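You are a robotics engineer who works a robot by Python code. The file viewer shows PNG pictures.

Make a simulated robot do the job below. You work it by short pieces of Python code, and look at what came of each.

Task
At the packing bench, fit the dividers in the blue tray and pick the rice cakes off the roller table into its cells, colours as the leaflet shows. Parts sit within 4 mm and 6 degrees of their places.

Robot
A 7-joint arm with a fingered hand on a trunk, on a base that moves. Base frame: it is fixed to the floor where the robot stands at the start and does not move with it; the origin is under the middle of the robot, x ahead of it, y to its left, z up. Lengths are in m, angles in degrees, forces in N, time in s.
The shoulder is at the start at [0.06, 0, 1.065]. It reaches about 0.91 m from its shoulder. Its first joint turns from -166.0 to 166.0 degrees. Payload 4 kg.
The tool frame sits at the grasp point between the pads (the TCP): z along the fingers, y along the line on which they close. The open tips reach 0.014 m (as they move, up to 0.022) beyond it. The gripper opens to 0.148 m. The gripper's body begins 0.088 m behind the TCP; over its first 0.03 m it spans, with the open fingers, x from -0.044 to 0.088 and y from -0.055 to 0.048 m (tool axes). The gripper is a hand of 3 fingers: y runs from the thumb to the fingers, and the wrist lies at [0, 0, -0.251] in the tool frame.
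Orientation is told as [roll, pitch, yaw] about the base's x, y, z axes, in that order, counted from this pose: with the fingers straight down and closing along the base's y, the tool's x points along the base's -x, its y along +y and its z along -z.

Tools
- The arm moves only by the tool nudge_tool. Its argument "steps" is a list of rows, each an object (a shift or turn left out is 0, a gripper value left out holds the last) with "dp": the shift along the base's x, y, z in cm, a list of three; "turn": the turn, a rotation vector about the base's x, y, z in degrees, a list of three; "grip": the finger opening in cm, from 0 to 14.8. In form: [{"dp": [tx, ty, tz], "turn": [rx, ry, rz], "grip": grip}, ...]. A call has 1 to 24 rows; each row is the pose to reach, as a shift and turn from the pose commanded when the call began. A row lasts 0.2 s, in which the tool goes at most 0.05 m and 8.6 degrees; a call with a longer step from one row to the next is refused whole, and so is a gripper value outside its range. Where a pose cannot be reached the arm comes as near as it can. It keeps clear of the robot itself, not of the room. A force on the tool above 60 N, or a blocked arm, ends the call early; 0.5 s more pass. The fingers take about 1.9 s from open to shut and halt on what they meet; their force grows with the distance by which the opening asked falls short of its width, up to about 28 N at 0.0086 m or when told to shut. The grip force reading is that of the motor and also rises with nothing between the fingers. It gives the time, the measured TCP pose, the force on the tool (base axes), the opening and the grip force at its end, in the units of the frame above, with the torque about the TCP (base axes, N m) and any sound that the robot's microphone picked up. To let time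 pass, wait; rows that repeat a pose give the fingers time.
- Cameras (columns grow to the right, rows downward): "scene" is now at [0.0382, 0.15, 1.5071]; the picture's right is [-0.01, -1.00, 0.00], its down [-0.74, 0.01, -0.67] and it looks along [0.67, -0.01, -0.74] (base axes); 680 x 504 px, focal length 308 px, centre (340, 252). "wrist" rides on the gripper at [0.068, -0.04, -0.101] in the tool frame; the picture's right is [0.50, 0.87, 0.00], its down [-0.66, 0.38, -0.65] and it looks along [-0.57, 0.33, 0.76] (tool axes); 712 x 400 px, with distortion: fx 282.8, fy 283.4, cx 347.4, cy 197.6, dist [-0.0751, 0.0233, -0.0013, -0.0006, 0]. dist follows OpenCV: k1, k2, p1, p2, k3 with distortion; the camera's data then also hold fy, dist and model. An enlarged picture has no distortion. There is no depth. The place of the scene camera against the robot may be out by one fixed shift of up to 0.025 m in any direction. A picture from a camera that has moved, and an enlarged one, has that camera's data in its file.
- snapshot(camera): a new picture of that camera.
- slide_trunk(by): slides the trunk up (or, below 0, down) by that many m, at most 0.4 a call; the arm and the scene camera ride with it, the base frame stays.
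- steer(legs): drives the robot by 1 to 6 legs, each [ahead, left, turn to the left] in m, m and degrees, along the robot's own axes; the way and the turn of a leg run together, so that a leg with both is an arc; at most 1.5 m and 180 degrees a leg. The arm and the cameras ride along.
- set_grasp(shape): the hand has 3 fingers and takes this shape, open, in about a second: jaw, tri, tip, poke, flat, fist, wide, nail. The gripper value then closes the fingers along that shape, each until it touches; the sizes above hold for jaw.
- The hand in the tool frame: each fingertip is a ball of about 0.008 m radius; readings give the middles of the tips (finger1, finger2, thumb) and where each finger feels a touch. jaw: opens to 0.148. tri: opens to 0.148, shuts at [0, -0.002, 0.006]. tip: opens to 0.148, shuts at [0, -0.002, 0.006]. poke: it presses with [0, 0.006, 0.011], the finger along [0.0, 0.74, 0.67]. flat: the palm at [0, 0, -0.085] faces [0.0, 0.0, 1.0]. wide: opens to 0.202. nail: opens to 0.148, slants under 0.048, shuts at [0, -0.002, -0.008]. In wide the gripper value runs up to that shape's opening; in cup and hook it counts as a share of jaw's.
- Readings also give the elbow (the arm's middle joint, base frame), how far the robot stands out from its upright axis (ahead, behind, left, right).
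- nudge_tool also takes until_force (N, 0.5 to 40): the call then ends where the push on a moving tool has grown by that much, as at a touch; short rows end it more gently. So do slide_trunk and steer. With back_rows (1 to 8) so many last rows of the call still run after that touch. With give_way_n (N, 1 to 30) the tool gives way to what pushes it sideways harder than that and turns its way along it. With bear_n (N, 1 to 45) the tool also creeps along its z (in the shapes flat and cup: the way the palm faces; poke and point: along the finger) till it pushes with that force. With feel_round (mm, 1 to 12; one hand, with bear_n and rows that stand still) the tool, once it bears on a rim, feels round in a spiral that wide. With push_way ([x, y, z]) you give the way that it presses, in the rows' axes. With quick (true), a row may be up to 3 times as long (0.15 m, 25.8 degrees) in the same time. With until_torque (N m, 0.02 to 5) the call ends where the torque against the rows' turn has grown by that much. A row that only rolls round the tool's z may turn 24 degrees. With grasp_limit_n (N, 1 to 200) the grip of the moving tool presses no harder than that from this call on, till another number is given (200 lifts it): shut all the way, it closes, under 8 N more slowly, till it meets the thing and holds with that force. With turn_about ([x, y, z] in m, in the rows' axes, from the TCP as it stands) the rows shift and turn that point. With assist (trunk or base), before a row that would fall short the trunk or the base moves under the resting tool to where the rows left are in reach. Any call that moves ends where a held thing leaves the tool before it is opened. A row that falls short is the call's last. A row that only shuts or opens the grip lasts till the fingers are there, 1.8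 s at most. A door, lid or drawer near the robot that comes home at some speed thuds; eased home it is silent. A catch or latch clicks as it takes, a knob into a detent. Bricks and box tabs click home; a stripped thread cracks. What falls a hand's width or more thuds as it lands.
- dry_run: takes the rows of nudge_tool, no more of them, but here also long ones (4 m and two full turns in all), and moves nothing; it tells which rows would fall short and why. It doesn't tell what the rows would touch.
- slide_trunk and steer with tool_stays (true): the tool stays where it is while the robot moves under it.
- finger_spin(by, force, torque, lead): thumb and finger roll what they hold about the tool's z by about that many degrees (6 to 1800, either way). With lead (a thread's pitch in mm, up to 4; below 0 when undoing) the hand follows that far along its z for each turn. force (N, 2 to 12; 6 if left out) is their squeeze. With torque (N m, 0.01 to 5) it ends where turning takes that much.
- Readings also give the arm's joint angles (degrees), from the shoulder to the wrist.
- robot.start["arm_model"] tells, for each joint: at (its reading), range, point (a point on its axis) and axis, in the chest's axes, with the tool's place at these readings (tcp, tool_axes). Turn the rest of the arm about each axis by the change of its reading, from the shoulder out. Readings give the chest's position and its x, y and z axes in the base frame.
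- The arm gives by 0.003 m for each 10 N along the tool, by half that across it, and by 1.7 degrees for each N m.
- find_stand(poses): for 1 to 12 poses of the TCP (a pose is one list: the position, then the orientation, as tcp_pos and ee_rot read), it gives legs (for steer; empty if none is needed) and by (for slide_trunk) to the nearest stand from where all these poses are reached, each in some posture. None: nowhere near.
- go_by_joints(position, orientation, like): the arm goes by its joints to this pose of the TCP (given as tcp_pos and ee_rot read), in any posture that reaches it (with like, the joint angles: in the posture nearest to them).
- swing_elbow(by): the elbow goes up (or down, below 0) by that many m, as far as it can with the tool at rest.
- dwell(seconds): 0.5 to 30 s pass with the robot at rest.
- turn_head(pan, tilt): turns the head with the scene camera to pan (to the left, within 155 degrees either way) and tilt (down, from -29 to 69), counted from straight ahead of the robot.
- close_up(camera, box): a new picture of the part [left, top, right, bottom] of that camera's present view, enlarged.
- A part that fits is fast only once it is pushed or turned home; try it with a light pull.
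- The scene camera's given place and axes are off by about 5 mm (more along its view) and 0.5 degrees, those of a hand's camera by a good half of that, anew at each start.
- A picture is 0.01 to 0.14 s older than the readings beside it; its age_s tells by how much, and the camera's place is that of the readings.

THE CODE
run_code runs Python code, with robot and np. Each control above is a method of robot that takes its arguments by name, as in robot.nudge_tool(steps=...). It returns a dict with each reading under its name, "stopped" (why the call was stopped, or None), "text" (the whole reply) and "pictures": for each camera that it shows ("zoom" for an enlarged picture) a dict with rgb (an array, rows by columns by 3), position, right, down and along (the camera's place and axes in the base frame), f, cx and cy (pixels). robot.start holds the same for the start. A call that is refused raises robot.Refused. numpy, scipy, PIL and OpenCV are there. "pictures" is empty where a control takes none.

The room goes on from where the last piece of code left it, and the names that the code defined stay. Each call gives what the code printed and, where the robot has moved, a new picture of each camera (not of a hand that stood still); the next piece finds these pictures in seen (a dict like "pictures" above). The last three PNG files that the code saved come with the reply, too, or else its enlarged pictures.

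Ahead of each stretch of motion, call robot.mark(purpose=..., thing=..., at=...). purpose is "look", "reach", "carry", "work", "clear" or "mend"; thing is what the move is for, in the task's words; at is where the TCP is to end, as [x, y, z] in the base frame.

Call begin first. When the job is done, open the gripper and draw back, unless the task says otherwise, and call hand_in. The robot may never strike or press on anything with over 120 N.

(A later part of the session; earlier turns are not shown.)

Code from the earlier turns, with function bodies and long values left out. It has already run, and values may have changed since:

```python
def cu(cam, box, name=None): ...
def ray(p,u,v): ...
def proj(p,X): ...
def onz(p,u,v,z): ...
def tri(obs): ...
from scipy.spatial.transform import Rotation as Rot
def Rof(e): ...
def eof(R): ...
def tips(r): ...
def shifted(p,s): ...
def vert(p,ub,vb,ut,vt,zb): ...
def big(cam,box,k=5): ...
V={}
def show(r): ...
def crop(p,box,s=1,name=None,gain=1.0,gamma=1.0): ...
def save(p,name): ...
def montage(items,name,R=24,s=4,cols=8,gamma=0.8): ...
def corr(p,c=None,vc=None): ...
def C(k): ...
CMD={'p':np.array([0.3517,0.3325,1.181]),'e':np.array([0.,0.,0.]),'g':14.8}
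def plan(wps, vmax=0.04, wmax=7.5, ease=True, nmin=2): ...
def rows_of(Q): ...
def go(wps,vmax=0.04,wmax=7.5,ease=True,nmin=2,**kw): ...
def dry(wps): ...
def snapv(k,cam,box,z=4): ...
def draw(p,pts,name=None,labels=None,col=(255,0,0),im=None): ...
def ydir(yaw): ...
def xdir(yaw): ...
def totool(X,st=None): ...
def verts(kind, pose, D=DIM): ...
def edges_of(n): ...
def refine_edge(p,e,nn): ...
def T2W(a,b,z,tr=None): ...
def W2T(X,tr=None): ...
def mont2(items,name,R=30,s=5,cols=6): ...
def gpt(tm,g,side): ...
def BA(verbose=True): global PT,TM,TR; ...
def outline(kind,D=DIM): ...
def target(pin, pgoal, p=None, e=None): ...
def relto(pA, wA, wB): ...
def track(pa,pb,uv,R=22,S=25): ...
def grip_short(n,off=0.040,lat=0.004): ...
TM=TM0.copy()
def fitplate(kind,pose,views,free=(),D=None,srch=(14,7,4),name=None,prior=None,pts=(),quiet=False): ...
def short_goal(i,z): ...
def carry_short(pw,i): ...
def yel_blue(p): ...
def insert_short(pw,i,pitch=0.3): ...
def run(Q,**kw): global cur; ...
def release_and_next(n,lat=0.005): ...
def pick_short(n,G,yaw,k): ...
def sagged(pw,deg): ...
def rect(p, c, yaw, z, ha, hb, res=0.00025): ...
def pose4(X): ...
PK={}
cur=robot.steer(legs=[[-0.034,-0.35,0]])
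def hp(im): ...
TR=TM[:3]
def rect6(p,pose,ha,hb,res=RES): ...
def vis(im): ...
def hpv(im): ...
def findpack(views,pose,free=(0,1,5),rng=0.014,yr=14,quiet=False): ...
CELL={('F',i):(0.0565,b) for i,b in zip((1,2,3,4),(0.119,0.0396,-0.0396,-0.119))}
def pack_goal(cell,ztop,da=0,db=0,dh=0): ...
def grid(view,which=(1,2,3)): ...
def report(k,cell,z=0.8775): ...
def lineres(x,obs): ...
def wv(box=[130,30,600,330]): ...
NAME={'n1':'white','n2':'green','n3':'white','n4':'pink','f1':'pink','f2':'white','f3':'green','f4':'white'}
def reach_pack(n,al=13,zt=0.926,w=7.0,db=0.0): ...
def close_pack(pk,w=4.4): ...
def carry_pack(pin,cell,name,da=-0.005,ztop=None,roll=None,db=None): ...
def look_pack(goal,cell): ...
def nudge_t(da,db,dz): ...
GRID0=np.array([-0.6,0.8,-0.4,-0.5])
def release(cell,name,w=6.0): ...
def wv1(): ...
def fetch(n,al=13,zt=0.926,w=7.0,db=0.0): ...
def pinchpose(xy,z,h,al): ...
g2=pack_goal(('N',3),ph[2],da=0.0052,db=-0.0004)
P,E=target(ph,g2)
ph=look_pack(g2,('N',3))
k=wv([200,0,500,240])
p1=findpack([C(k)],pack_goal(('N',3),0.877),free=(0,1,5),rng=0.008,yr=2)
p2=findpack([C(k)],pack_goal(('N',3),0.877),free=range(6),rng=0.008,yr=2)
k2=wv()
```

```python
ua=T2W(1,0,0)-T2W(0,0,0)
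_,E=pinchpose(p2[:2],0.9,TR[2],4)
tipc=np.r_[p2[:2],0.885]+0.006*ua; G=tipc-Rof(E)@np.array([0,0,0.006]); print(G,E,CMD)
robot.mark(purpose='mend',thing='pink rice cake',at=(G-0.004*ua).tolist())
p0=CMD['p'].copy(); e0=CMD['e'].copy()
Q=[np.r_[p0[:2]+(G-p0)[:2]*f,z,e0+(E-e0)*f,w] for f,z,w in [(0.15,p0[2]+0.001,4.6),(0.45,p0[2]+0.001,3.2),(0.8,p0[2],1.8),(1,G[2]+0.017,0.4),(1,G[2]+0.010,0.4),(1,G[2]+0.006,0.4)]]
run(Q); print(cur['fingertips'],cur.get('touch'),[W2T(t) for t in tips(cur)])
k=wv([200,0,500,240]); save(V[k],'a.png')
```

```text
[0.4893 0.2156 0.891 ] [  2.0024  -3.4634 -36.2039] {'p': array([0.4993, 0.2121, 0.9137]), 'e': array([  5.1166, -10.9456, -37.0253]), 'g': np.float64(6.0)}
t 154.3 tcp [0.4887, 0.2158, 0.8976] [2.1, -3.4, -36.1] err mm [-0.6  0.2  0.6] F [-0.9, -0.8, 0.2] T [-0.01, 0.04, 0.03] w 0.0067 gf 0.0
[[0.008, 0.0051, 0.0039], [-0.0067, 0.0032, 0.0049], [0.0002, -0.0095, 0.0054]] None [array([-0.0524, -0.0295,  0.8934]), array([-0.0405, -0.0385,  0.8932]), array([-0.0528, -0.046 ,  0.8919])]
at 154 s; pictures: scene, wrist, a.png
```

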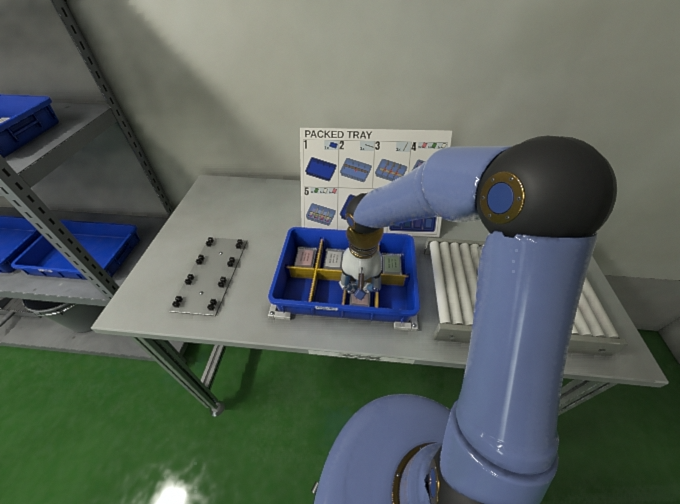

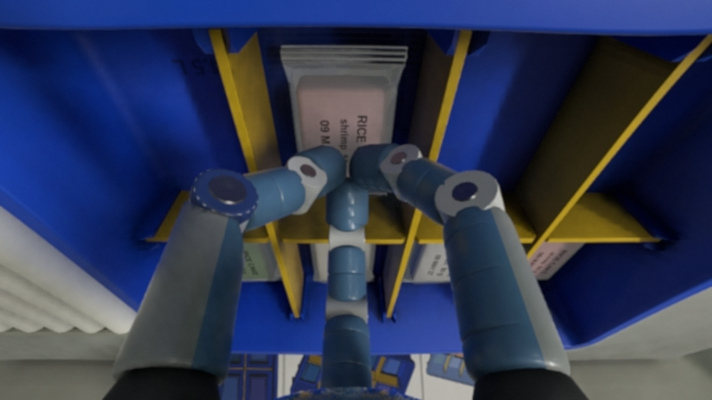

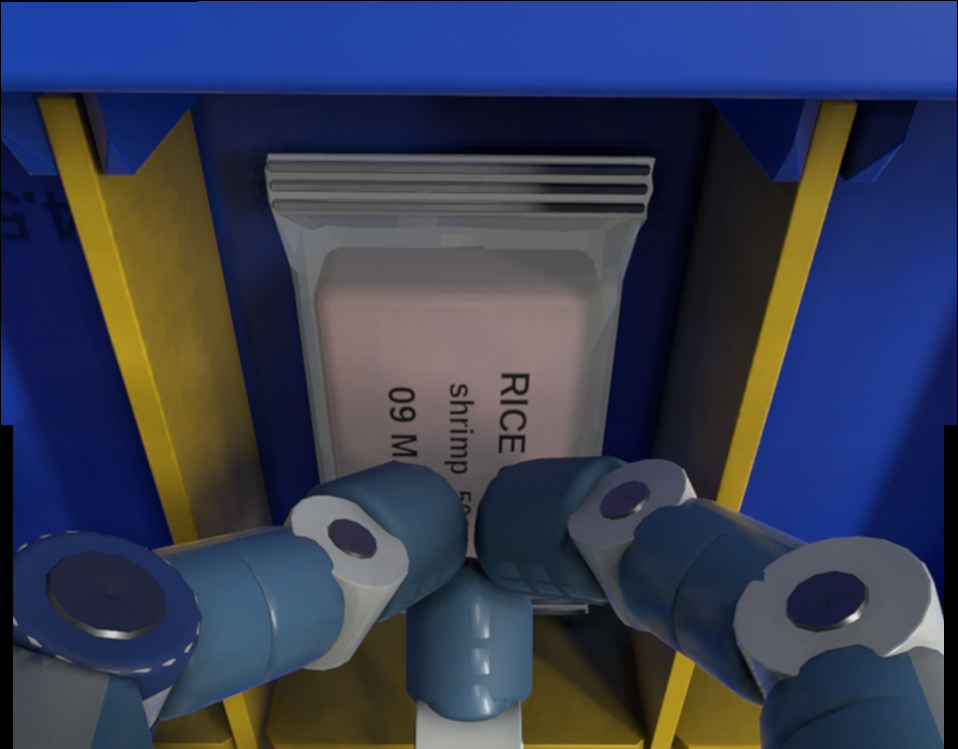

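```python
def meas(cell,k=None,free=range(6)):
    k=k or wv(); p=findpack([C(k)],pack_goal(cell,0.8765),free=free,rng=0.008,yr=2); g=grid(C(k))-GRID0
    print('off mm',np.round((W2T(p[:3])[:2]-CELL[cell])*1000,1),'z',p[2].round(4),'deg',np.round(p[3:]-[0,0,TR[2]],1),'grid',g); return k,p
kb,pb=meas(('N',3),free=(0,1,5))
run([np.r_[G[0],G[1],G[2]+dz,E,0.4] for dz in (0.003,0.001,-0.001,-0.002,-0.003,-0.004)],until_force=2.5)
print(cur['stopped'],cur['fingertips'],cur.get('touch'),[W2T(t) for t in tips(cur)],CMD)
ka,pa=meas(('N',3),free=(0,1,5)); save(V[ka],'a.png')
```

```text
pack [ 0.4842  0.2161  0.8765  0.      0.     -6.27  ] ncc [0.99] vis [0.46]
off mm [3.8 1.6] z 0.8765 deg [ 0.   0.  -0.1] grid [0.8 1.8 1.6 1. ]
STOPPED stopped in row 6: the force on the tool changed by as much as was asked; the commanded pose now lies on the row's line, as far along as the tool got
t 156.2 tcp [0.489, 0.2154, 0.8891] [2.1, -3.4, -36.1] err mm [-0.3 -0.2 -0. ] F [-0.4, -0.6, 0.7] T [0.03, 0.02, 0.0] w 0.0034 gf 0.1
stopped in row 6: the force on the tool changed by as much as was asked; the commanded pose now lies on the row's line, as far along as the tool got [[0.0077, 0.0052, 0.0056], [-0.009, 0.0051, 0.0066], [0.0, -0.0103, 0.0065]] [[0.0097, -0.0003, 0.015], None, [0.0045, -0.0113, 0.0147]] [array([-0.0516, -0.0299,  0.8832]), array([-0.0372, -0.0383,  0.8832]), array([-0.0526, -0.0472,  0.8822])] {'p': array([0.4893, 0.2156, 0.8891]), 'e': array([  2.0024,  -3.4634, -36.2039]), 'g': np.float64(0.4)}
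pack [ 0.4843  0.216   0.8765  0.      0.     -6.2275] ncc [0.97] vis [0.31]
off mm [3.9 1.4] z 0.8765 deg [ 0.   0.  -0.1] grid [1.1 1.7 1.6 0.7]
at 156 s; pictures: scene, wrist, a.png
```

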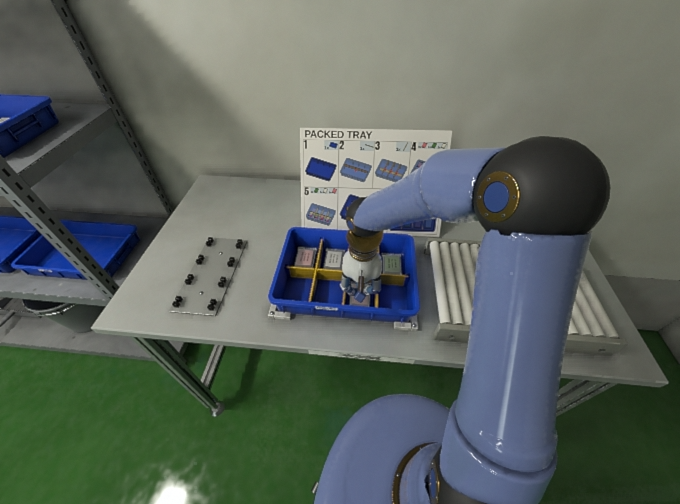

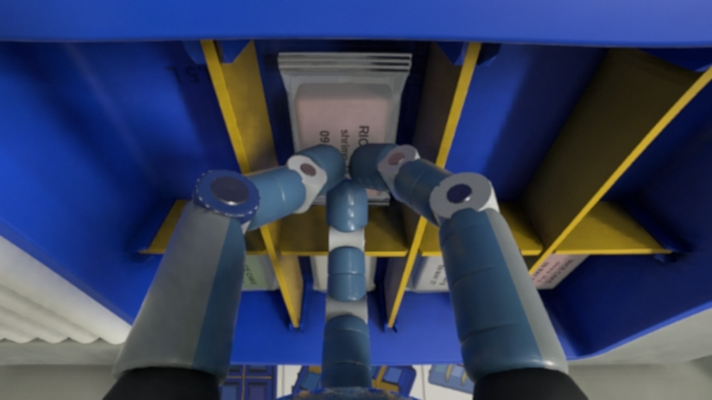

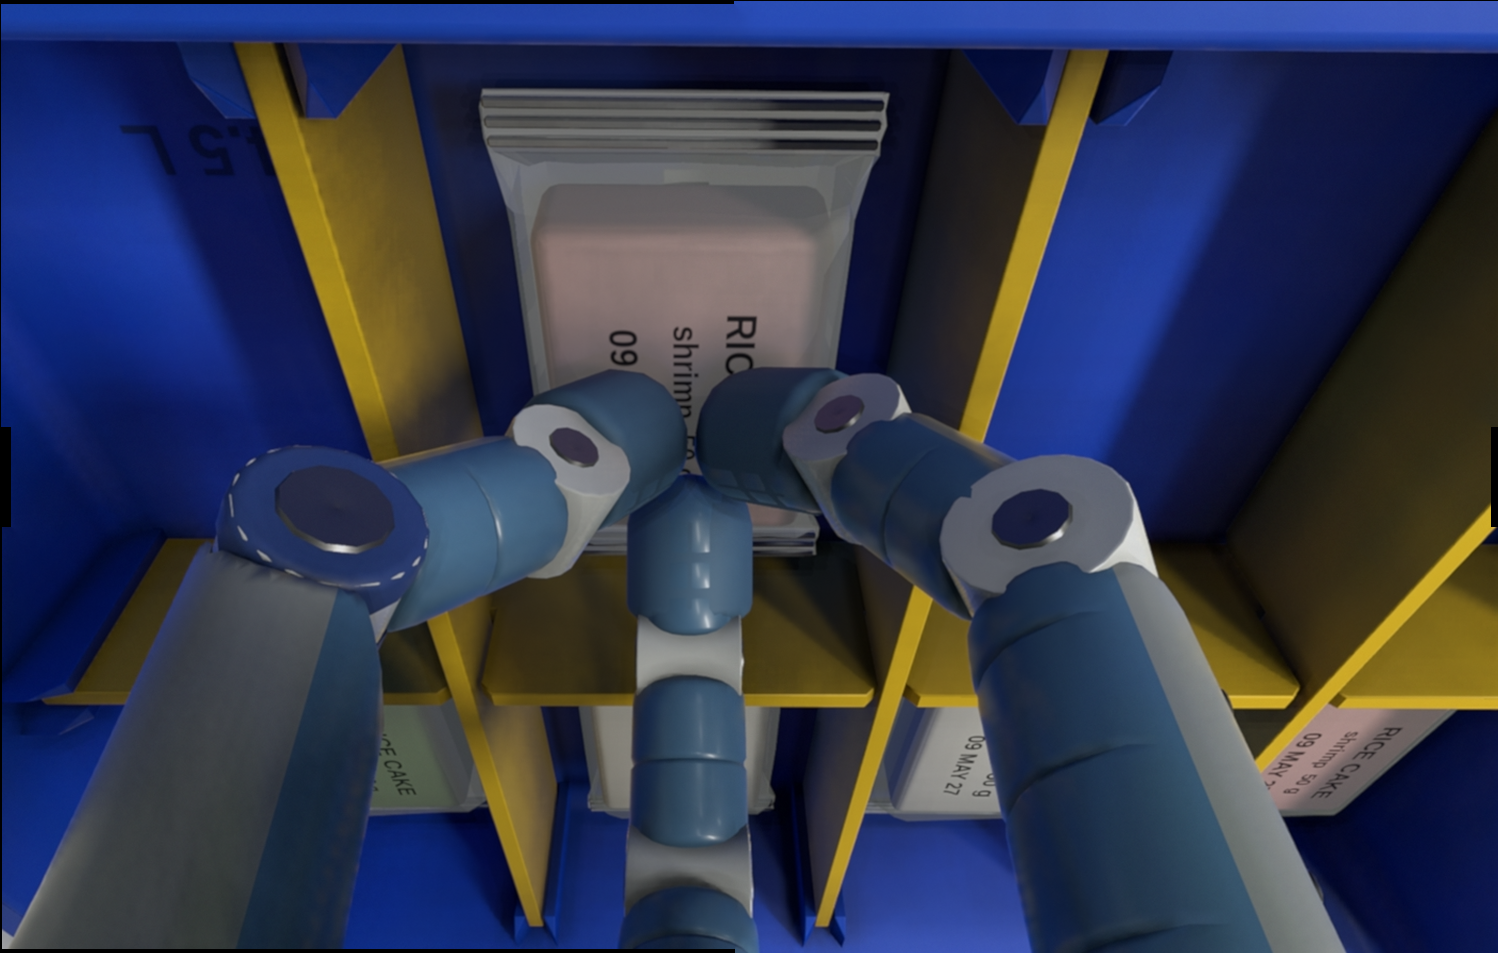

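```python
p0=CMD['p'].copy()
run([np.r_[p0-d*ua+[0,0,-0.0008],E,0.4] for d in (0.0003,0.002,0.004)])
print(cur['stopped'],cur['fingertips'],cur.get('touch'))
ka,pa=meas(('N',3),free=(0,1,5)); save(V[ka],'a.png')
```

```text
t 157.2 tcp [0.4858, 0.2165, 0.889] [2.1, -3.4, -36.1] err mm [0.5 0.5 0.7] F [-0.2, -0.3, 2.5] T [0.0, -0.01, 0.01] w 0.0046 gf 0.1
None [[0.0077, 0.0052, 0.0056], [-0.009, 0.0051, 0.0066], [0.0, -0.0103, 0.0065]] [[0.0094, -0.0008, 0.015], None, [0.0051, -0.0112, 0.0155]]
pack [ 0.4848  0.2142  0.8765  0.      0.     -6.3126] ncc [0.95] vis [0.23]
off mm [ 4.5 -0.3] z 0.8765 deg [ 0.   0.  -0.2] grid [ 2.  -0.2 -0.4 -1.2]
at 157 s; pictures: scene, wrist, a.png
```

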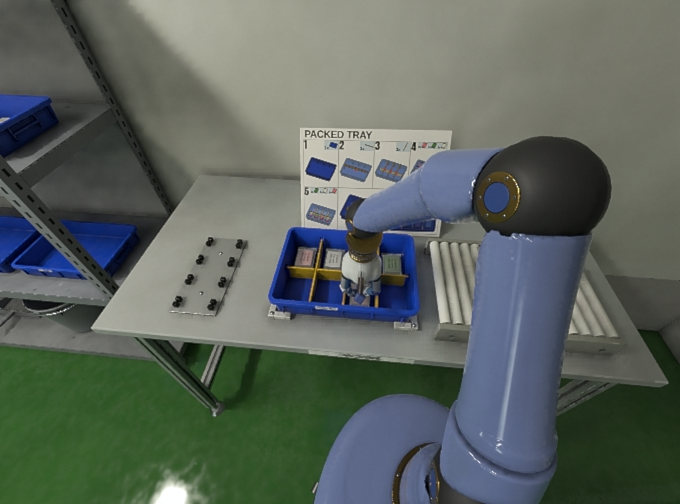

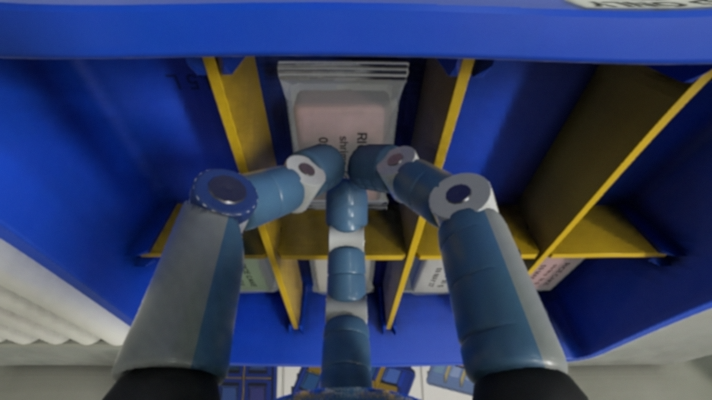

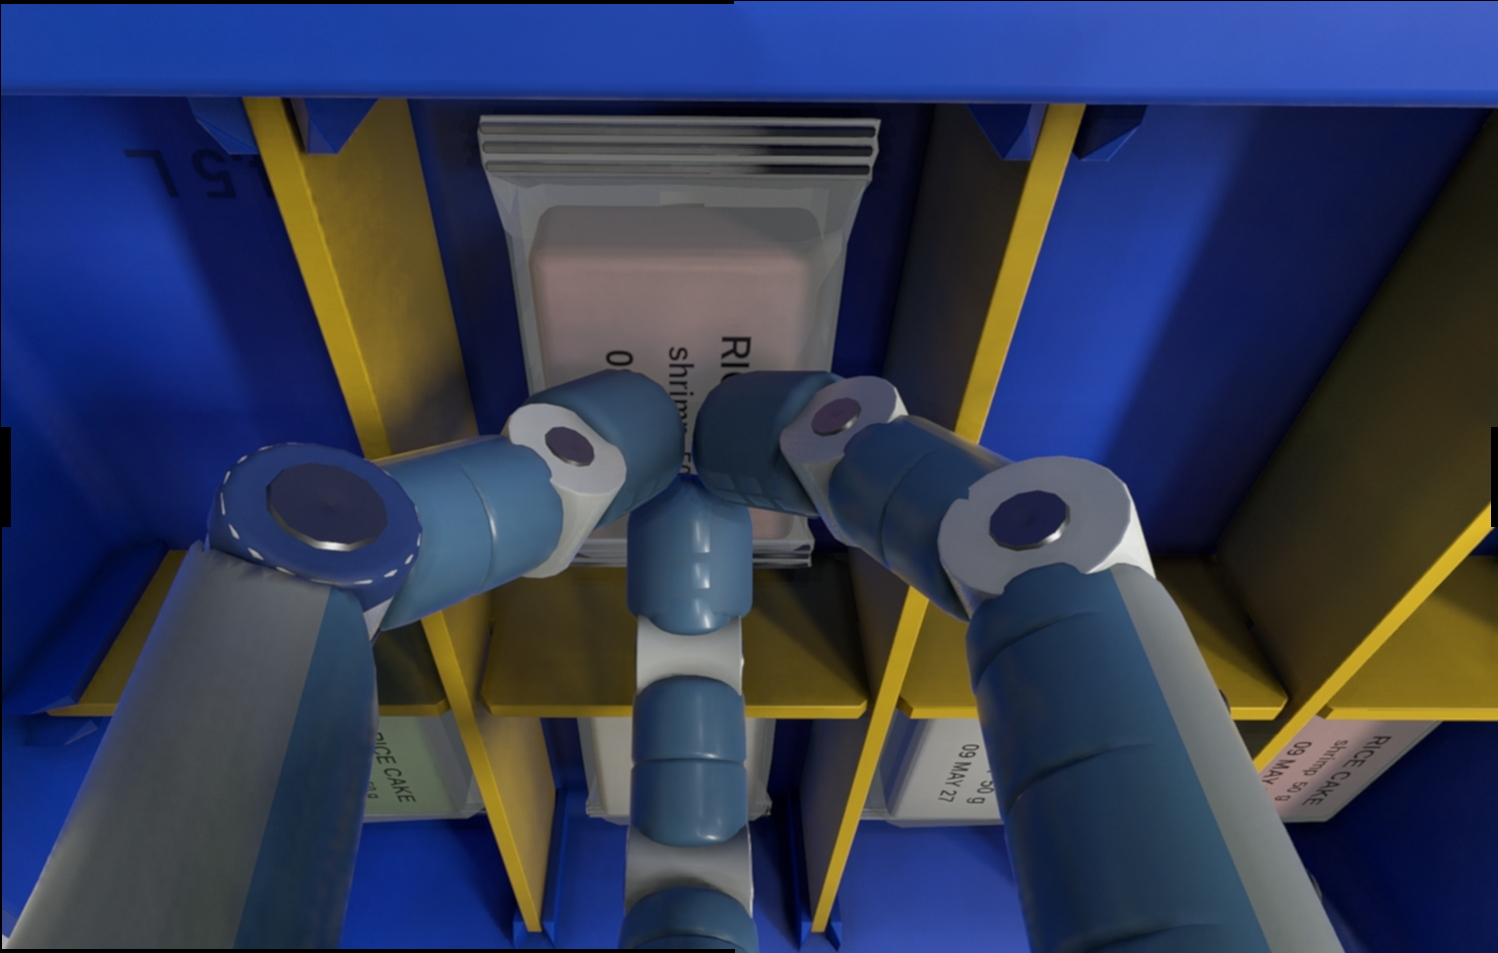

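```python
print(cur['text'])
def fetch2(n,al=13,zt=0.9255,w=7.0):
    h=PK[n][2]; xy=PK[n][:2]
    G,E=pinchpose(xy,zt,h,al); p0=CMD['p'].copy(); e0=CMD['e'].copy(); d=(G-p0)[:2]; d/=np.linalg.norm(d)
    robot.mark(purpose='reach',thing=NAME[n]+' rice cake',at=G.tolist())
    wp=[([p0[0],p0[1],max(p0[2]+0.02,0.942)],e0,None),([p0[0]+0.04*d[0],p0[1]+0.04*d[1],0.974],e0*0.85+E*0.15,min(w,CMD['g']+2)),([G[0]-0.04*d[0],G[1]-0.04*d[1],0.984],E,w),([G[0],G[1],0.964],E,w)]
    Q=plan(wp,vmax=0.045); Q=np.vstack([Q]+[np.r_[G[0],G[1],G[2]+dz,E,w] for dz in (0.018,0.008,0.002,0)])
    run(Q); assert not cur['stopped'] and np.linalg.norm(np.array(cur['tcp_pos'])-G)<0.0035 and not cur.get('touch') and cur['opening']>0.066
    run([np.r_[G,E,4.4]],grasp_limit_n=10); print(cur['fingertips'],cur.get('touch'))
    k=wv(); save(V[k],'a.png'); c=np.array([np.cos(np.radians(h)),np.sin(np.radians(h))])
    p=findpack([C(k)],[*(PK[n][:2]+0.004*c),0.9325,0,-1,h-2],free=range(6),rng=0.008,yr=4); print('in tool',totool(p[:3]),'dyaw',p[5]-h)
    assert cur['grip_force']>3 and cur['touch'][0] and cur['touch'][2]
    return p
print([k for k in cur.keys()], NAME, PK['f2'])
```

```text
time_s: 157.2
tcp_pos: [0.4858, 0.2165, 0.889]
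ee_rot: [2.1, -3.4, -36.1]
force: [-0.2, -0.3, 2.5]
torque: [0.0, -0.01, 0.01]
width: 0.0046
grip_force: 0.1
shape: jaw
fingertips: [[0.0077, 0.0052, 0.0056], [-0.009, 0.0051, 0.0066], [0.0, -0.0103, 0.0065]]
touch: [[0.0094, -0.0008, 0.015], -, [0.0051, -0.0112, 0.0155]]
joint angles: [8.5, 25.8, 29.0, 115.7, -21.9, 39.6, -19.3]
elbow: [0.2521, 0.0961, 1.3516]
joints allow a turn about the tool's z of: [260.0, -190.0]
trunk travel left (down, up): [-0.499, 0.091]
robot x, y, heading: [0.0143, 0.1073, 0.5]
stands out: [0.521, 0.3, 0.329, 0.294]
chest position: [0.0165, 0.106, 1.0641]
chest axes: [[1.0, 0.0063, 0.0], [-0.0063, 1.0, 0.0], [0.0, 0.0, 1.0]]
head pan, tilt: [-0.6, 47.7]
['stopped', 'text', 'time_s', 'tcp_pos', 'ee_rot', 'force', 'torque', 'width', 'grip_force', 'shape', 'fingertips', 'touch', 'joint angles', 'elbow', "joints allow a turn about the tool's z of", 'trunk travel left (down, up)', 'robot x, y, heading', 'stands out', 'chest position', 'chest axes', 'head pan, tilt', 'pictures'] {'n1': 'white', 'n2': 'green', 'n3': 'white', 'n4': 'pink', 'f1': 'pink', 'f2': 'white', 'f3': 'green', 'f4': 'white'} [  0.552   -0.1161 -10.15  ]
at 157 s; pictures: none, as the robot has not moved
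```

```python
def fetch2(n,al=13,zt=0.9255,w=7.0):
    h=PK[n][2]; xy=PK[n][:2]
    G,E=pinchpose(xy,zt,h,al); p0=CMD['p'].copy(); e0=CMD['e'].copy(); d=(G-p0)[:2]; d/=np.linalg.norm(d)
    robot.mark(purpose='reach',thing=NAME[n]+' rice cake',at=G.tolist())
    wp=[([p0[0],p0[1],max(p0[2]+0.02,0.942)],e0,None),([p0[0]+0.04*d[0],p0[1]+0.04*d[1],0.974],e0*0.85+E*0.15,min(w,CMD['g']+2)),([G[0]-0.04*d[0],G[1]-0.04*d[1],0.984],E,w),([G[0],G[1],0.964],E,w)]
    Q=plan(wp,vmax=0.045); Q=np.vstack([Q]+[np.r_[G[0],G[1],G[2]+dz,E,w] for dz in (0.018,0.008,0.002,0)])
    run(Q); assert not cur['stopped'] and np.linalg.norm(np.array(cur['tcp_pos'])-G)<0.0035 and not cur.get('touch') and cur['width']>0.066
    run([np.r_[G,E,4.4]],grasp_limit_n=10); print(cur['fingertips'],cur.get('touch'))
    k=wv(); save(V[k],'a.png'); c=np.array([np.cos(np.radians(h)),np.sin(np.radians(h))])
    p=findpack([C(k)],[*(PK[n][:2]+0.004*c),0.9325,0,-1,h-2],free=range(6),rng=0.008,yr=4); print('in tool',totool(p[:3]),'dyaw',p[5]-h)
    assert cur['grip_force']>3 and cur['touch'][0] and cur['touch'][2]
    return p
pin=fetch2('f2')
snapv('Sx','scene',[260,190,450,335],6); save(V['Sx'],'b.png')
for cell in [('N',3),('F',1),('F',2),('F',3),('F',4)]: report('Sx',cell,0.877)
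print(grid(C('Sx')))
```

```text
t 160.5 tcp [0.5674, -0.121, 0.9361] [6.7, -11.2, -40.7] err mm [-0.5 -2.   0.7] F [0.5, -0.4, -0.6] T [0.02, -0.02, 0.04] w 0.0703 gf 0.0
t 161.6 tcp [0.5674, -0.1209, 0.936] [6.7, -11.2, -40.7] err mm [-0.5 -1.9  0.6] F [-1.2, 0.8, -1.0] T [0.01, 0.02, 0.03] w 0.0501 gf 10.2
[[0.0264, 0.0204, 0.0047], [-0.0155, 0.0097, 0.0008], [0.0007, -0.0333, 0.0053]] [[0.0246, 0.0151, 0.0084], None, [0.0026, -0.0285, 0.0066]]
pack [  0.5561  -0.1167   0.9332   1.2355   0.2341 -14.5   ] ncc [0.99] vis [1.0]
in tool [[ 0.0116 -0.0043  0.    ]] dyaw -4.349965859490991
pack [ 0.4835  0.2151  0.877   0.      0.     -6.1891] ncc [0.97] vis [0.97]
('N', 3) Sx off mm [3.2 0.4] deg -0.0
pack [ 0.6087  0.3623  0.877   0.      0.     -5.9265] ncc [0.97] vis [1.0]
('F', 1) Sx off mm [-1.2  1.6] deg 0.2
pack [ 0.6019  0.2822  0.877   0.      0.     -6.8981] ncc [0.97] vis [1.0]
('F', 2) Sx off mm [0.7 0.6] deg -0.8
pack [ 0.5919  0.2029  0.877   0.      0.     -5.9105] ncc [0.97] vis [1.0]
('F', 3) Sx off mm [-0.7 -0.1] deg 0.2
pack [ 0.5829  0.1231  0.877   0.      0.     -4.6649] ncc [0.97] vis [1.0]
('F', 4) Sx off mm [-1.2 -1. ] deg 1.5
[-0.6  1.8 -0.2 -0.4]
at 162 s; pictures: scene, wrist, a.png, b.png
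```

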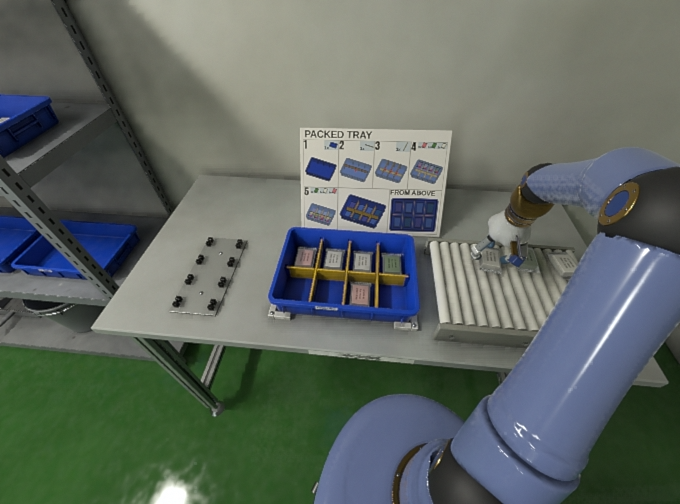

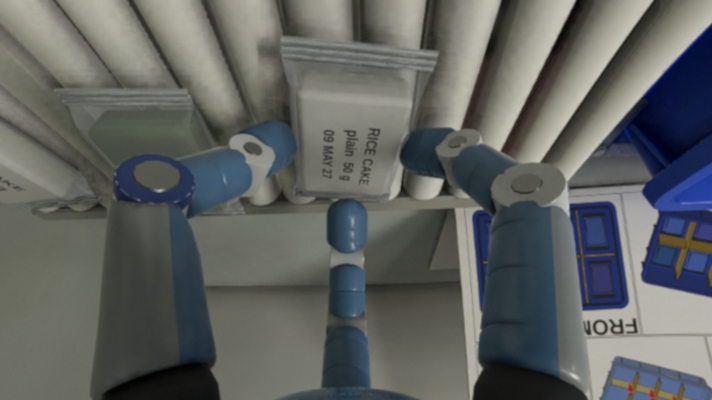

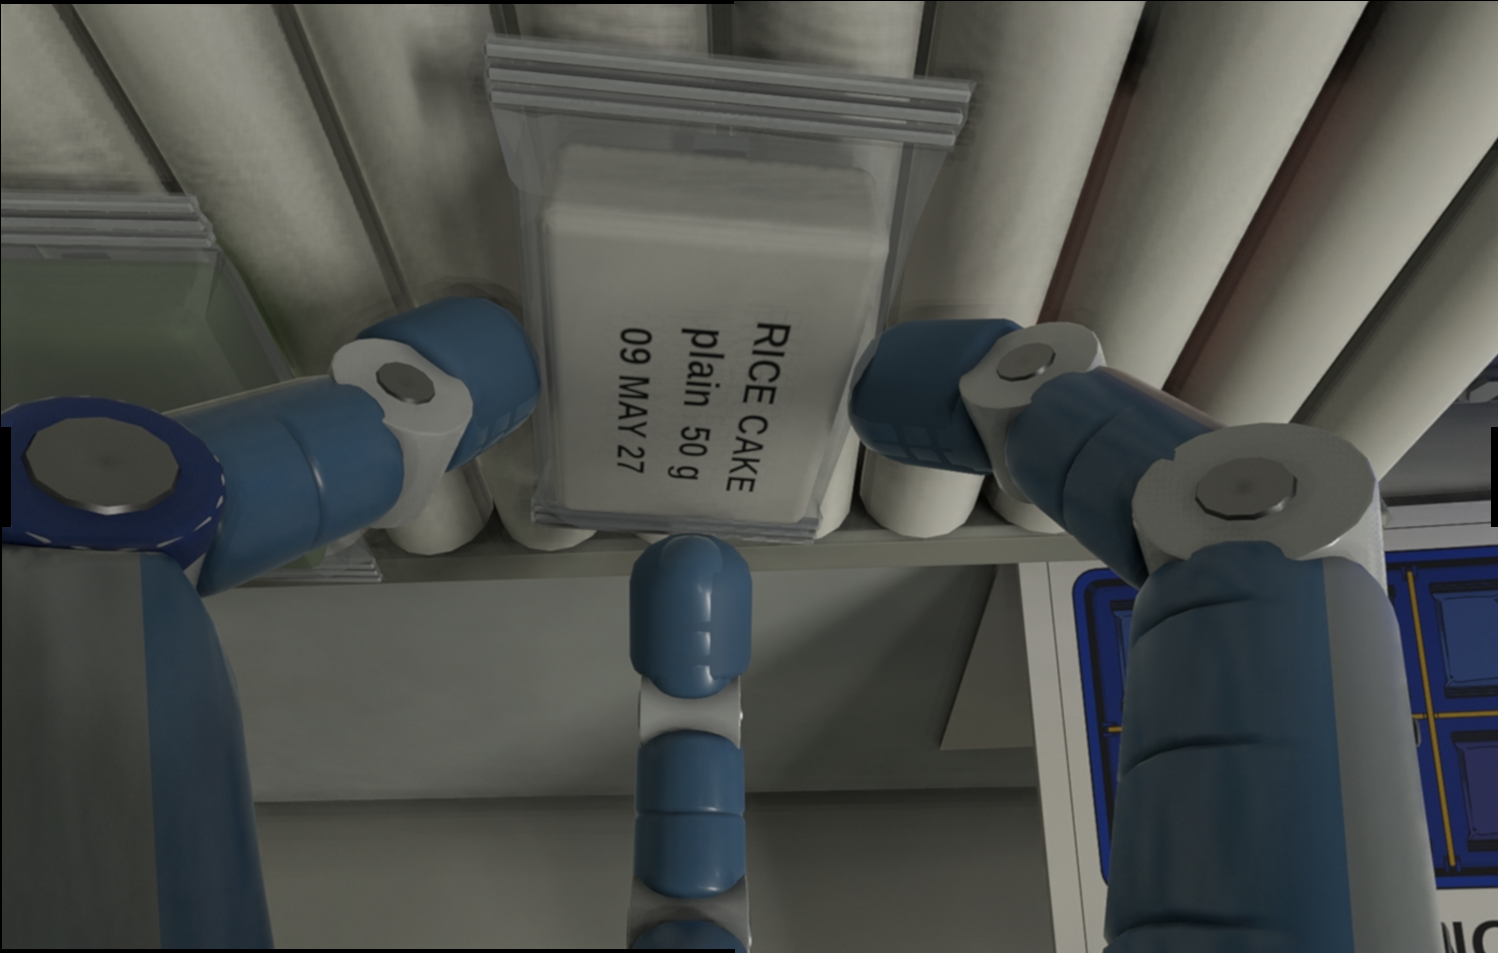

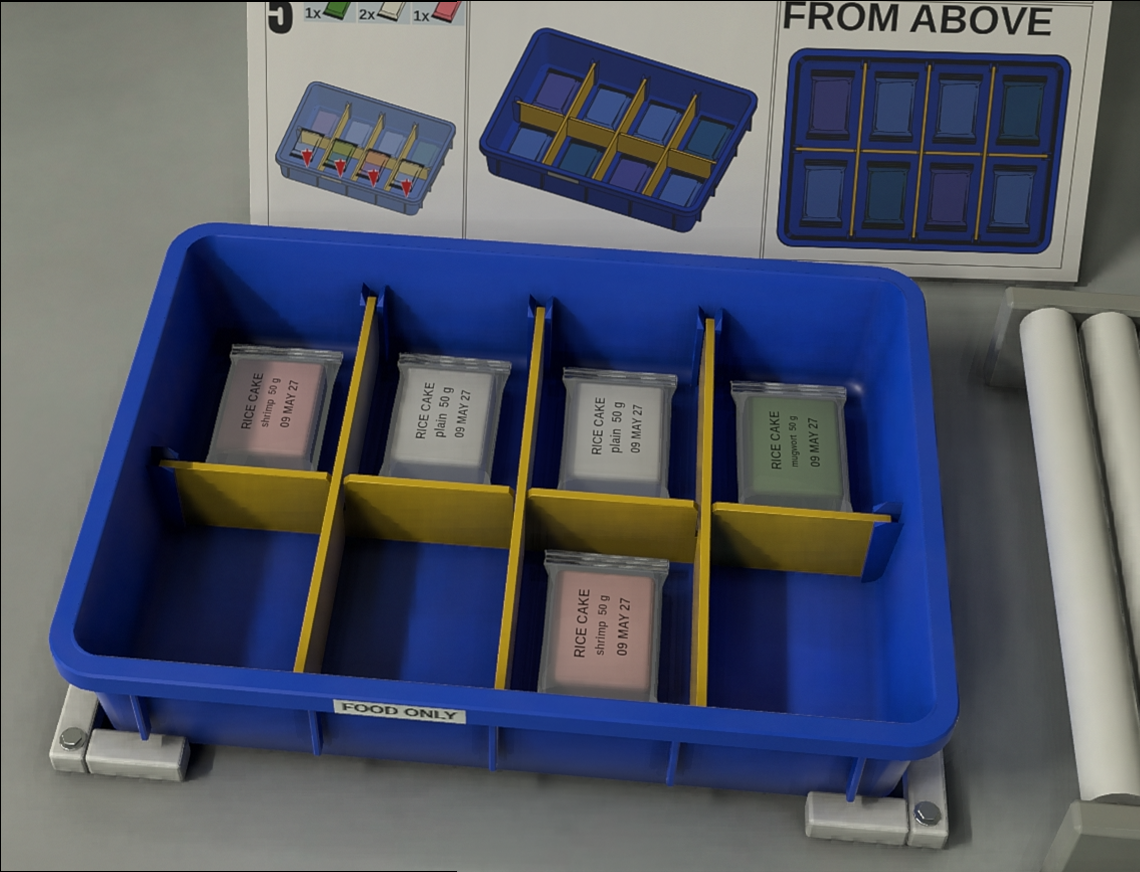

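```python
RIN=Rof([5.35,-10.85,-34.0]).T@Rot.from_euler('xyz',[-0.64,2.1,-3.35],degrees=True).as_matrix(); TIN=np.array([0.0136,-0.0069,0.0022])
def inhand(p,e,Rin=None,Tin=None):
    Rin=RIN if Rin is None else Rin; Tin=TIN if Tin is None else Tin
    return np.r_[np.array(p)+Rof(e)@Tin,Rot.from_matrix(Rof(e)@Rin).as_euler('xyz',degrees=True)]
def near_goal(cell,da,db=None,ztop=None):
    corner=cell[1] in (1,4); sg=1 if cell[1]==1 else -1
    goal=pack_goal(cell,ztop or (0.9215 if corner else 0.9095),da=da,db=(-0.0026*sg if corner else 0) if db is None else db); goal[3]=6*sg if corner else 0; goal[4]=1.0
    return goal
def carry2(pin,cell,name,goal,zh=0.957):
    pred=inhand(CMD['p'],CMD['e']); print('pred',pred,'meas',pin)
    P,E=target(0.7*pred+0.3*pin,goal); print(P,E)
    robot.mark(purpose='carry',thing=name+' rice cake',at=P.tolist())
    p0=CMD['p'].copy(); e0=CMD['e'].copy(); d=(P-p0)[:2]; d/=np.linalg.norm(d)
    wp=[(p0+[0,0,0.022],e0,None),([p0[0]+0.045*d[0],p0[1]+0.045*d[1],0.982],e0*0.85+E*0.15,None),([P[0]-0.03*d[0],P[1]-0.03*d[1],0.978],E,None),([P[0],P[1],zh],E,None)]
    run(plan(wp,vmax=0.04)); print(cur.get('touch'))
    k=wv(); save(V[k],'a.png'); ph=findpack([C(k)],inhand(cur['tcp_pos'],cur['ee_rot']),free=range(6),rng=0.008,yr=6); g=grid(C(k))-GRID0
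    print('in tool',totool(ph[:3]),'off goal mm',np.round((W2T(ph[:3])-W2T(goal[:3]))*1000,1),np.round(ph[3:]-goal[3:],1),'grid',g)
    return ph,g
goal=near_goal(('N',4),0.0026)
ph,g=carry2(pin,('N',4),'white',goal)
```

```text
pred [ 0.554  -0.1156  0.9298  0.2051  1.1501 -9.8878] meas [  0.5561  -0.1167   0.9332   1.2355   0.2341 -14.5   ]
[0.4883 0.1371 0.926 ] [  0.6729 -14.2673 -34.2571]
t 164.1 tcp [0.4886, 0.1375, 0.9589] [0.9, -14.5, -34.2] err mm [0.3 0.4 1.9] F [0.6, -0.5, -1.0] T [0.01, 0.01, 0.02] w 0.0488 gf 10.3
[[0.0281, 0.0125, 0.0095], None, [0.0031, -0.0292, 0.0084]]
pack [ 0.4751  0.1383  0.9544 -5.7464  1.3256 -6.374 ] ncc [0.99] vis [1.0]
in tool [[ 0.0124 -0.0069  0.0013]] off goal mm [ 0.4  0.  32.9] [ 0.3  0.3 -0.2] grid [1.  4.  2.5 0.6]
at 164 s; pictures: scene, wrist, a.png
```

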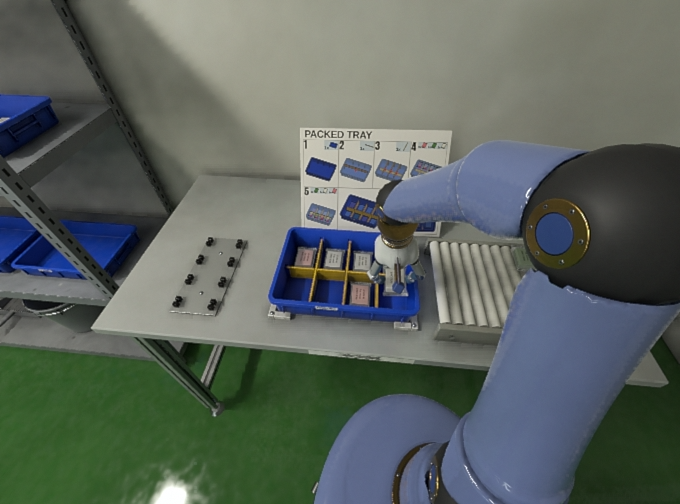

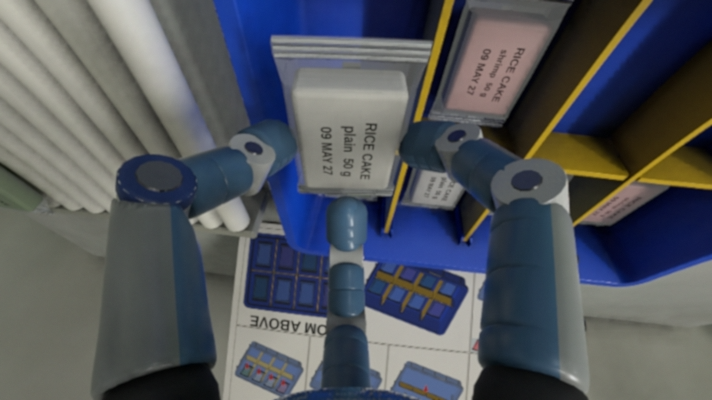

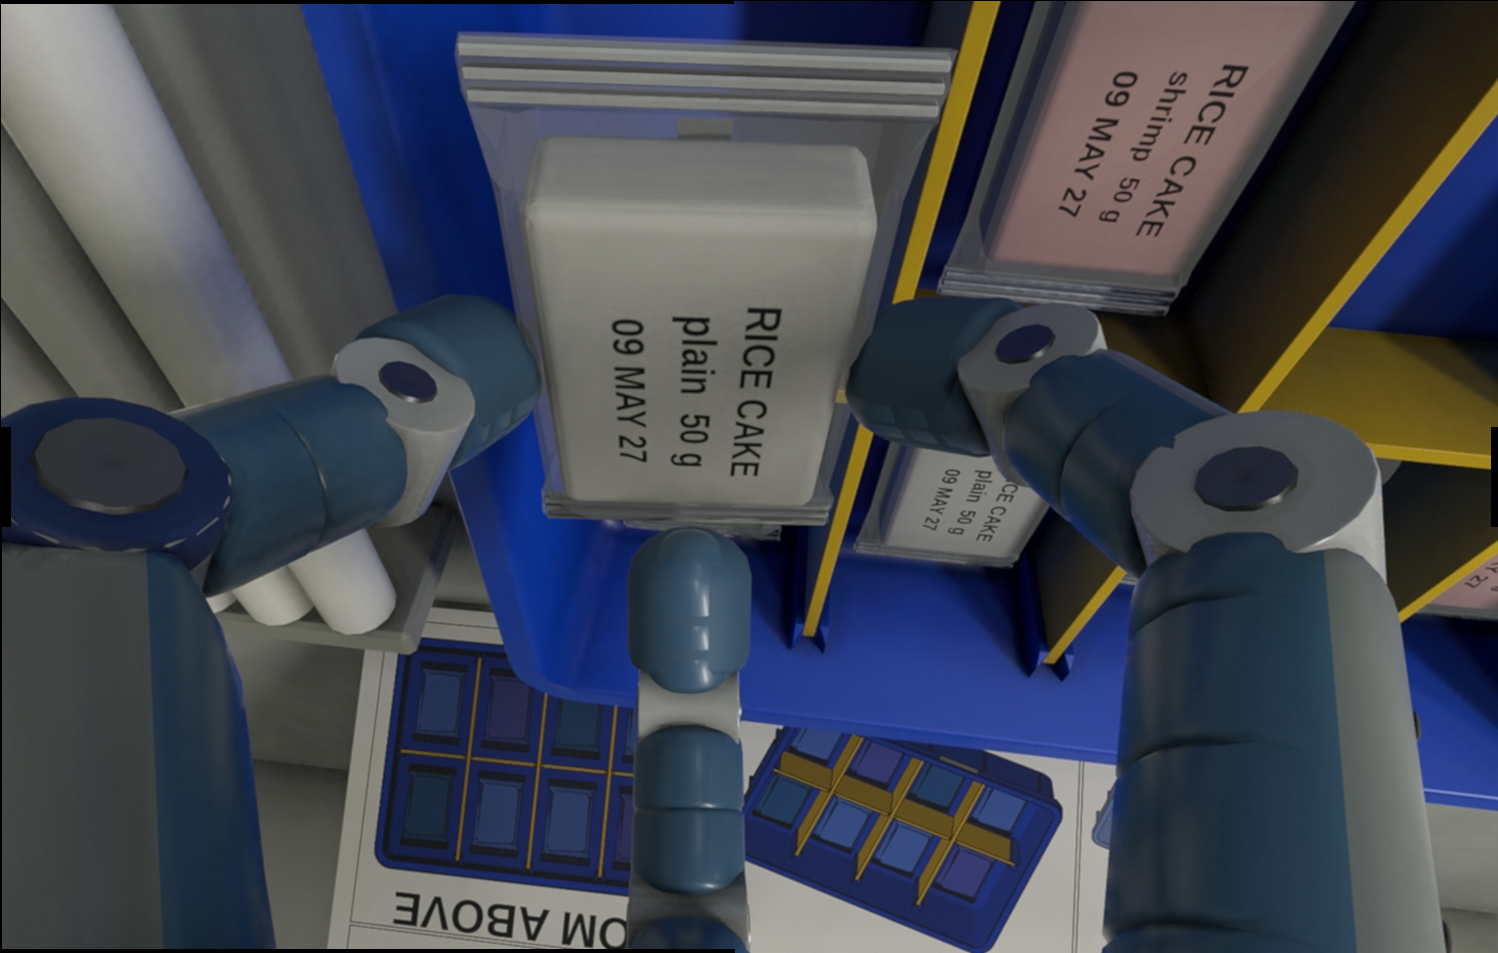

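```python
ub=T2W(0,1,0)-T2W(0,0,0)
def lower(ph,goal,cell,ga=0,gb=0):
    g2=goal.copy(); g2[:3]+=ga*1e-3*ua+gb*1e-3*ub
    if np.abs(ph[3:]-goal[3:]).max()<1.0: g2[3:]=ph[3:]
    P,E=target(ph,g2,p=0.5*(CMD['p']+np.array(cur['tcp_pos']))); p0=CMD['p'].copy(); e0=CMD['e'].copy(); print(P-p0,E-e0)
    run([np.r_[p0[:2]+(P-p0)[:2]*min(1,1.6*f),p0[2]+(P[2]-p0[2])*f,e0+(E-e0)*min(1,1.6*f),CMD['g']] for f in (0.3,0.65,0.9,1)])
    return look_pack(goal,cell)
ph=lower(ph,goal,('N',4),0.6,0.4)
```

```text
[ 0.0004  0.0005 -0.032 ] [-0.  0.  0.]
t 165.2 tcp [0.4897, 0.138, 0.9264] [1.0, -14.4, -34.2] err mm [1.  0.4 1.4] F [0.1, 0.1, -0.8] T [0.02, -0.04, -0.01] w 0.0488 gf 9.9
[[0.0282, 0.0127, 0.0103], None, [0.0024, -0.0297, 0.0077]] [array([-0.0538, -0.0865,  0.9136]), array([-0.0224, -0.1149,  0.9293]), array([-0.0537, -0.1464,  0.9204])]
pack [ 0.4747  0.1392  0.9214 -5.7171  1.7101 -6.2347] ncc [0.99] vis [1.0]
in tool [[ 0.0139 -0.0075  0.0015]] off goal mm [-0.1  0.8 -0.1] [ 0.3  0.7 -0.1] grid [-1.5  1.9  0.6  0.4]
at 165 s; pictures: scene, wrist, a.png
```

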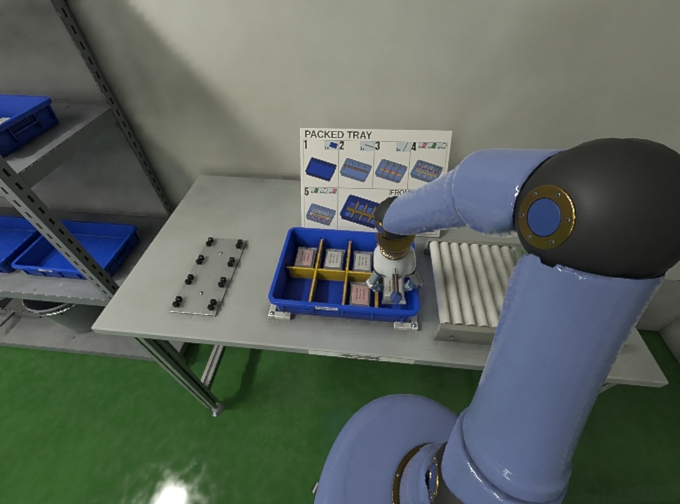

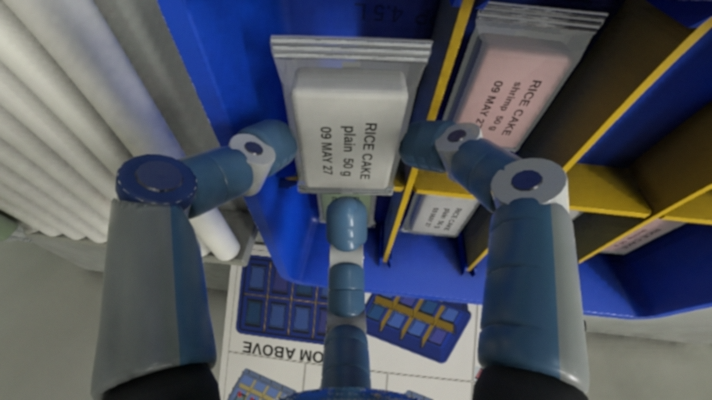

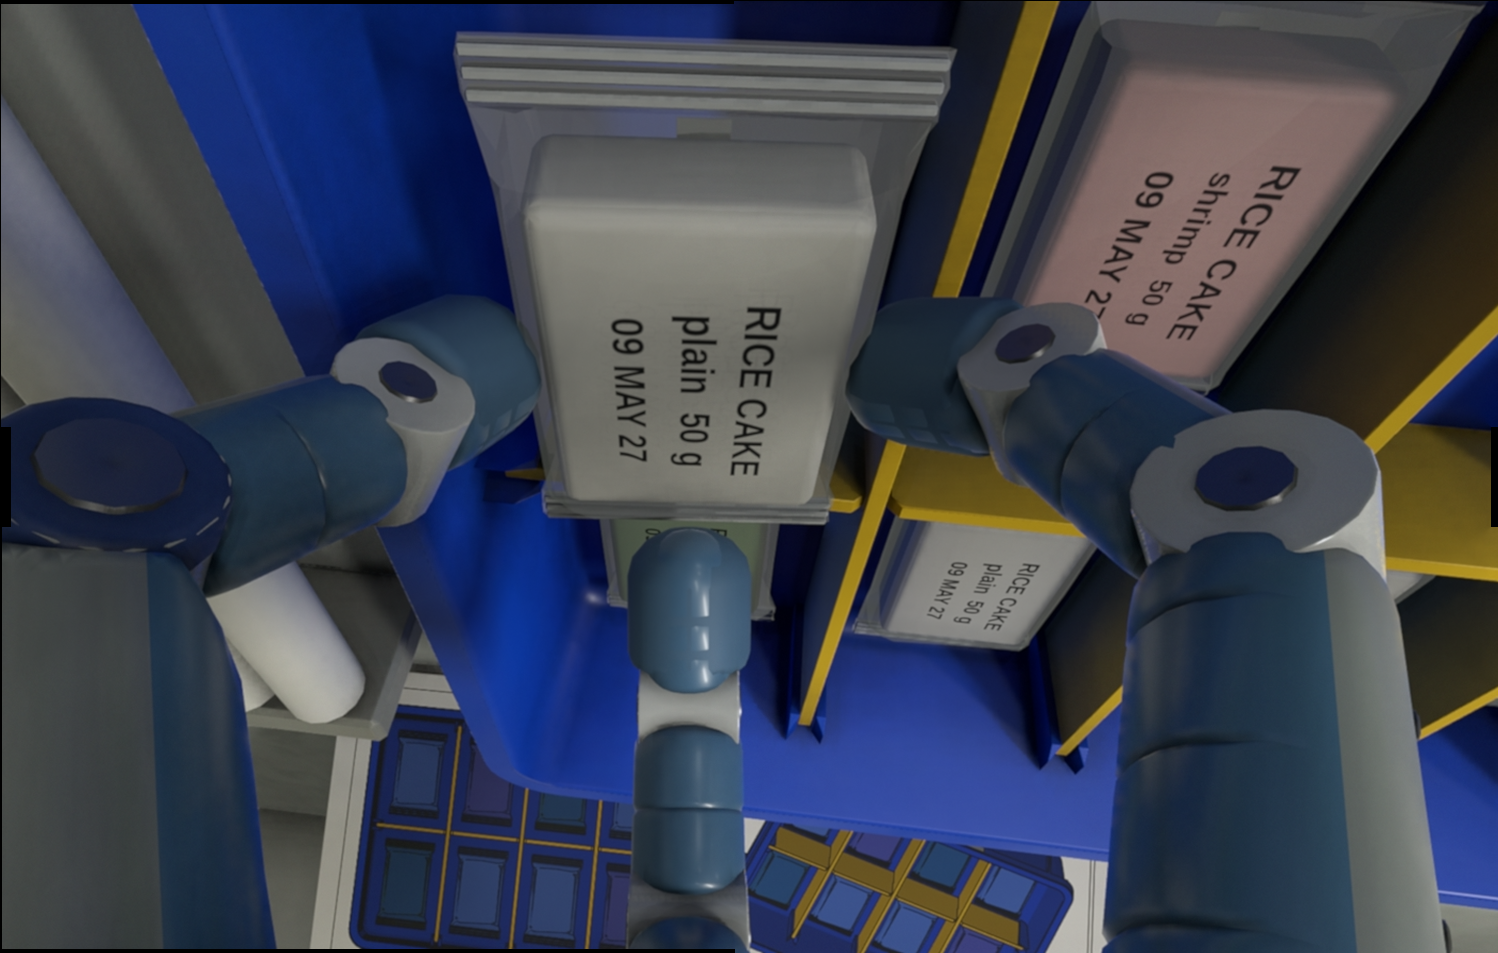

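```python
p=release(('N',4),'white')
```

```text
t 166.5 tcp [0.4898, 0.1379, 0.9261] [1.0, -14.4, -34.2] err mm [1.1 0.3 1.1] F [0.7, -0.2, 0.3] T [-0.01, 0.01, 0.03] w 0.0592 gf 0.1
[[0.0318, 0.0193, 0.0066], [-0.0317, 0.0176, 0.0059], [0.0001, -0.0389, 0.006]] None []
pack [ 0.4724  0.1369  0.8766  0.1873  0.0956 -5.42  ] ncc [1.0] vis [1.0]
landed off mm [0.5 0.9] z 0.8766 deg [0.2 0.1 0.7] grid [-0.8  1.2  1.1  1. ]
at 167 s; pictures: scene, wrist, a.png, b.png
```

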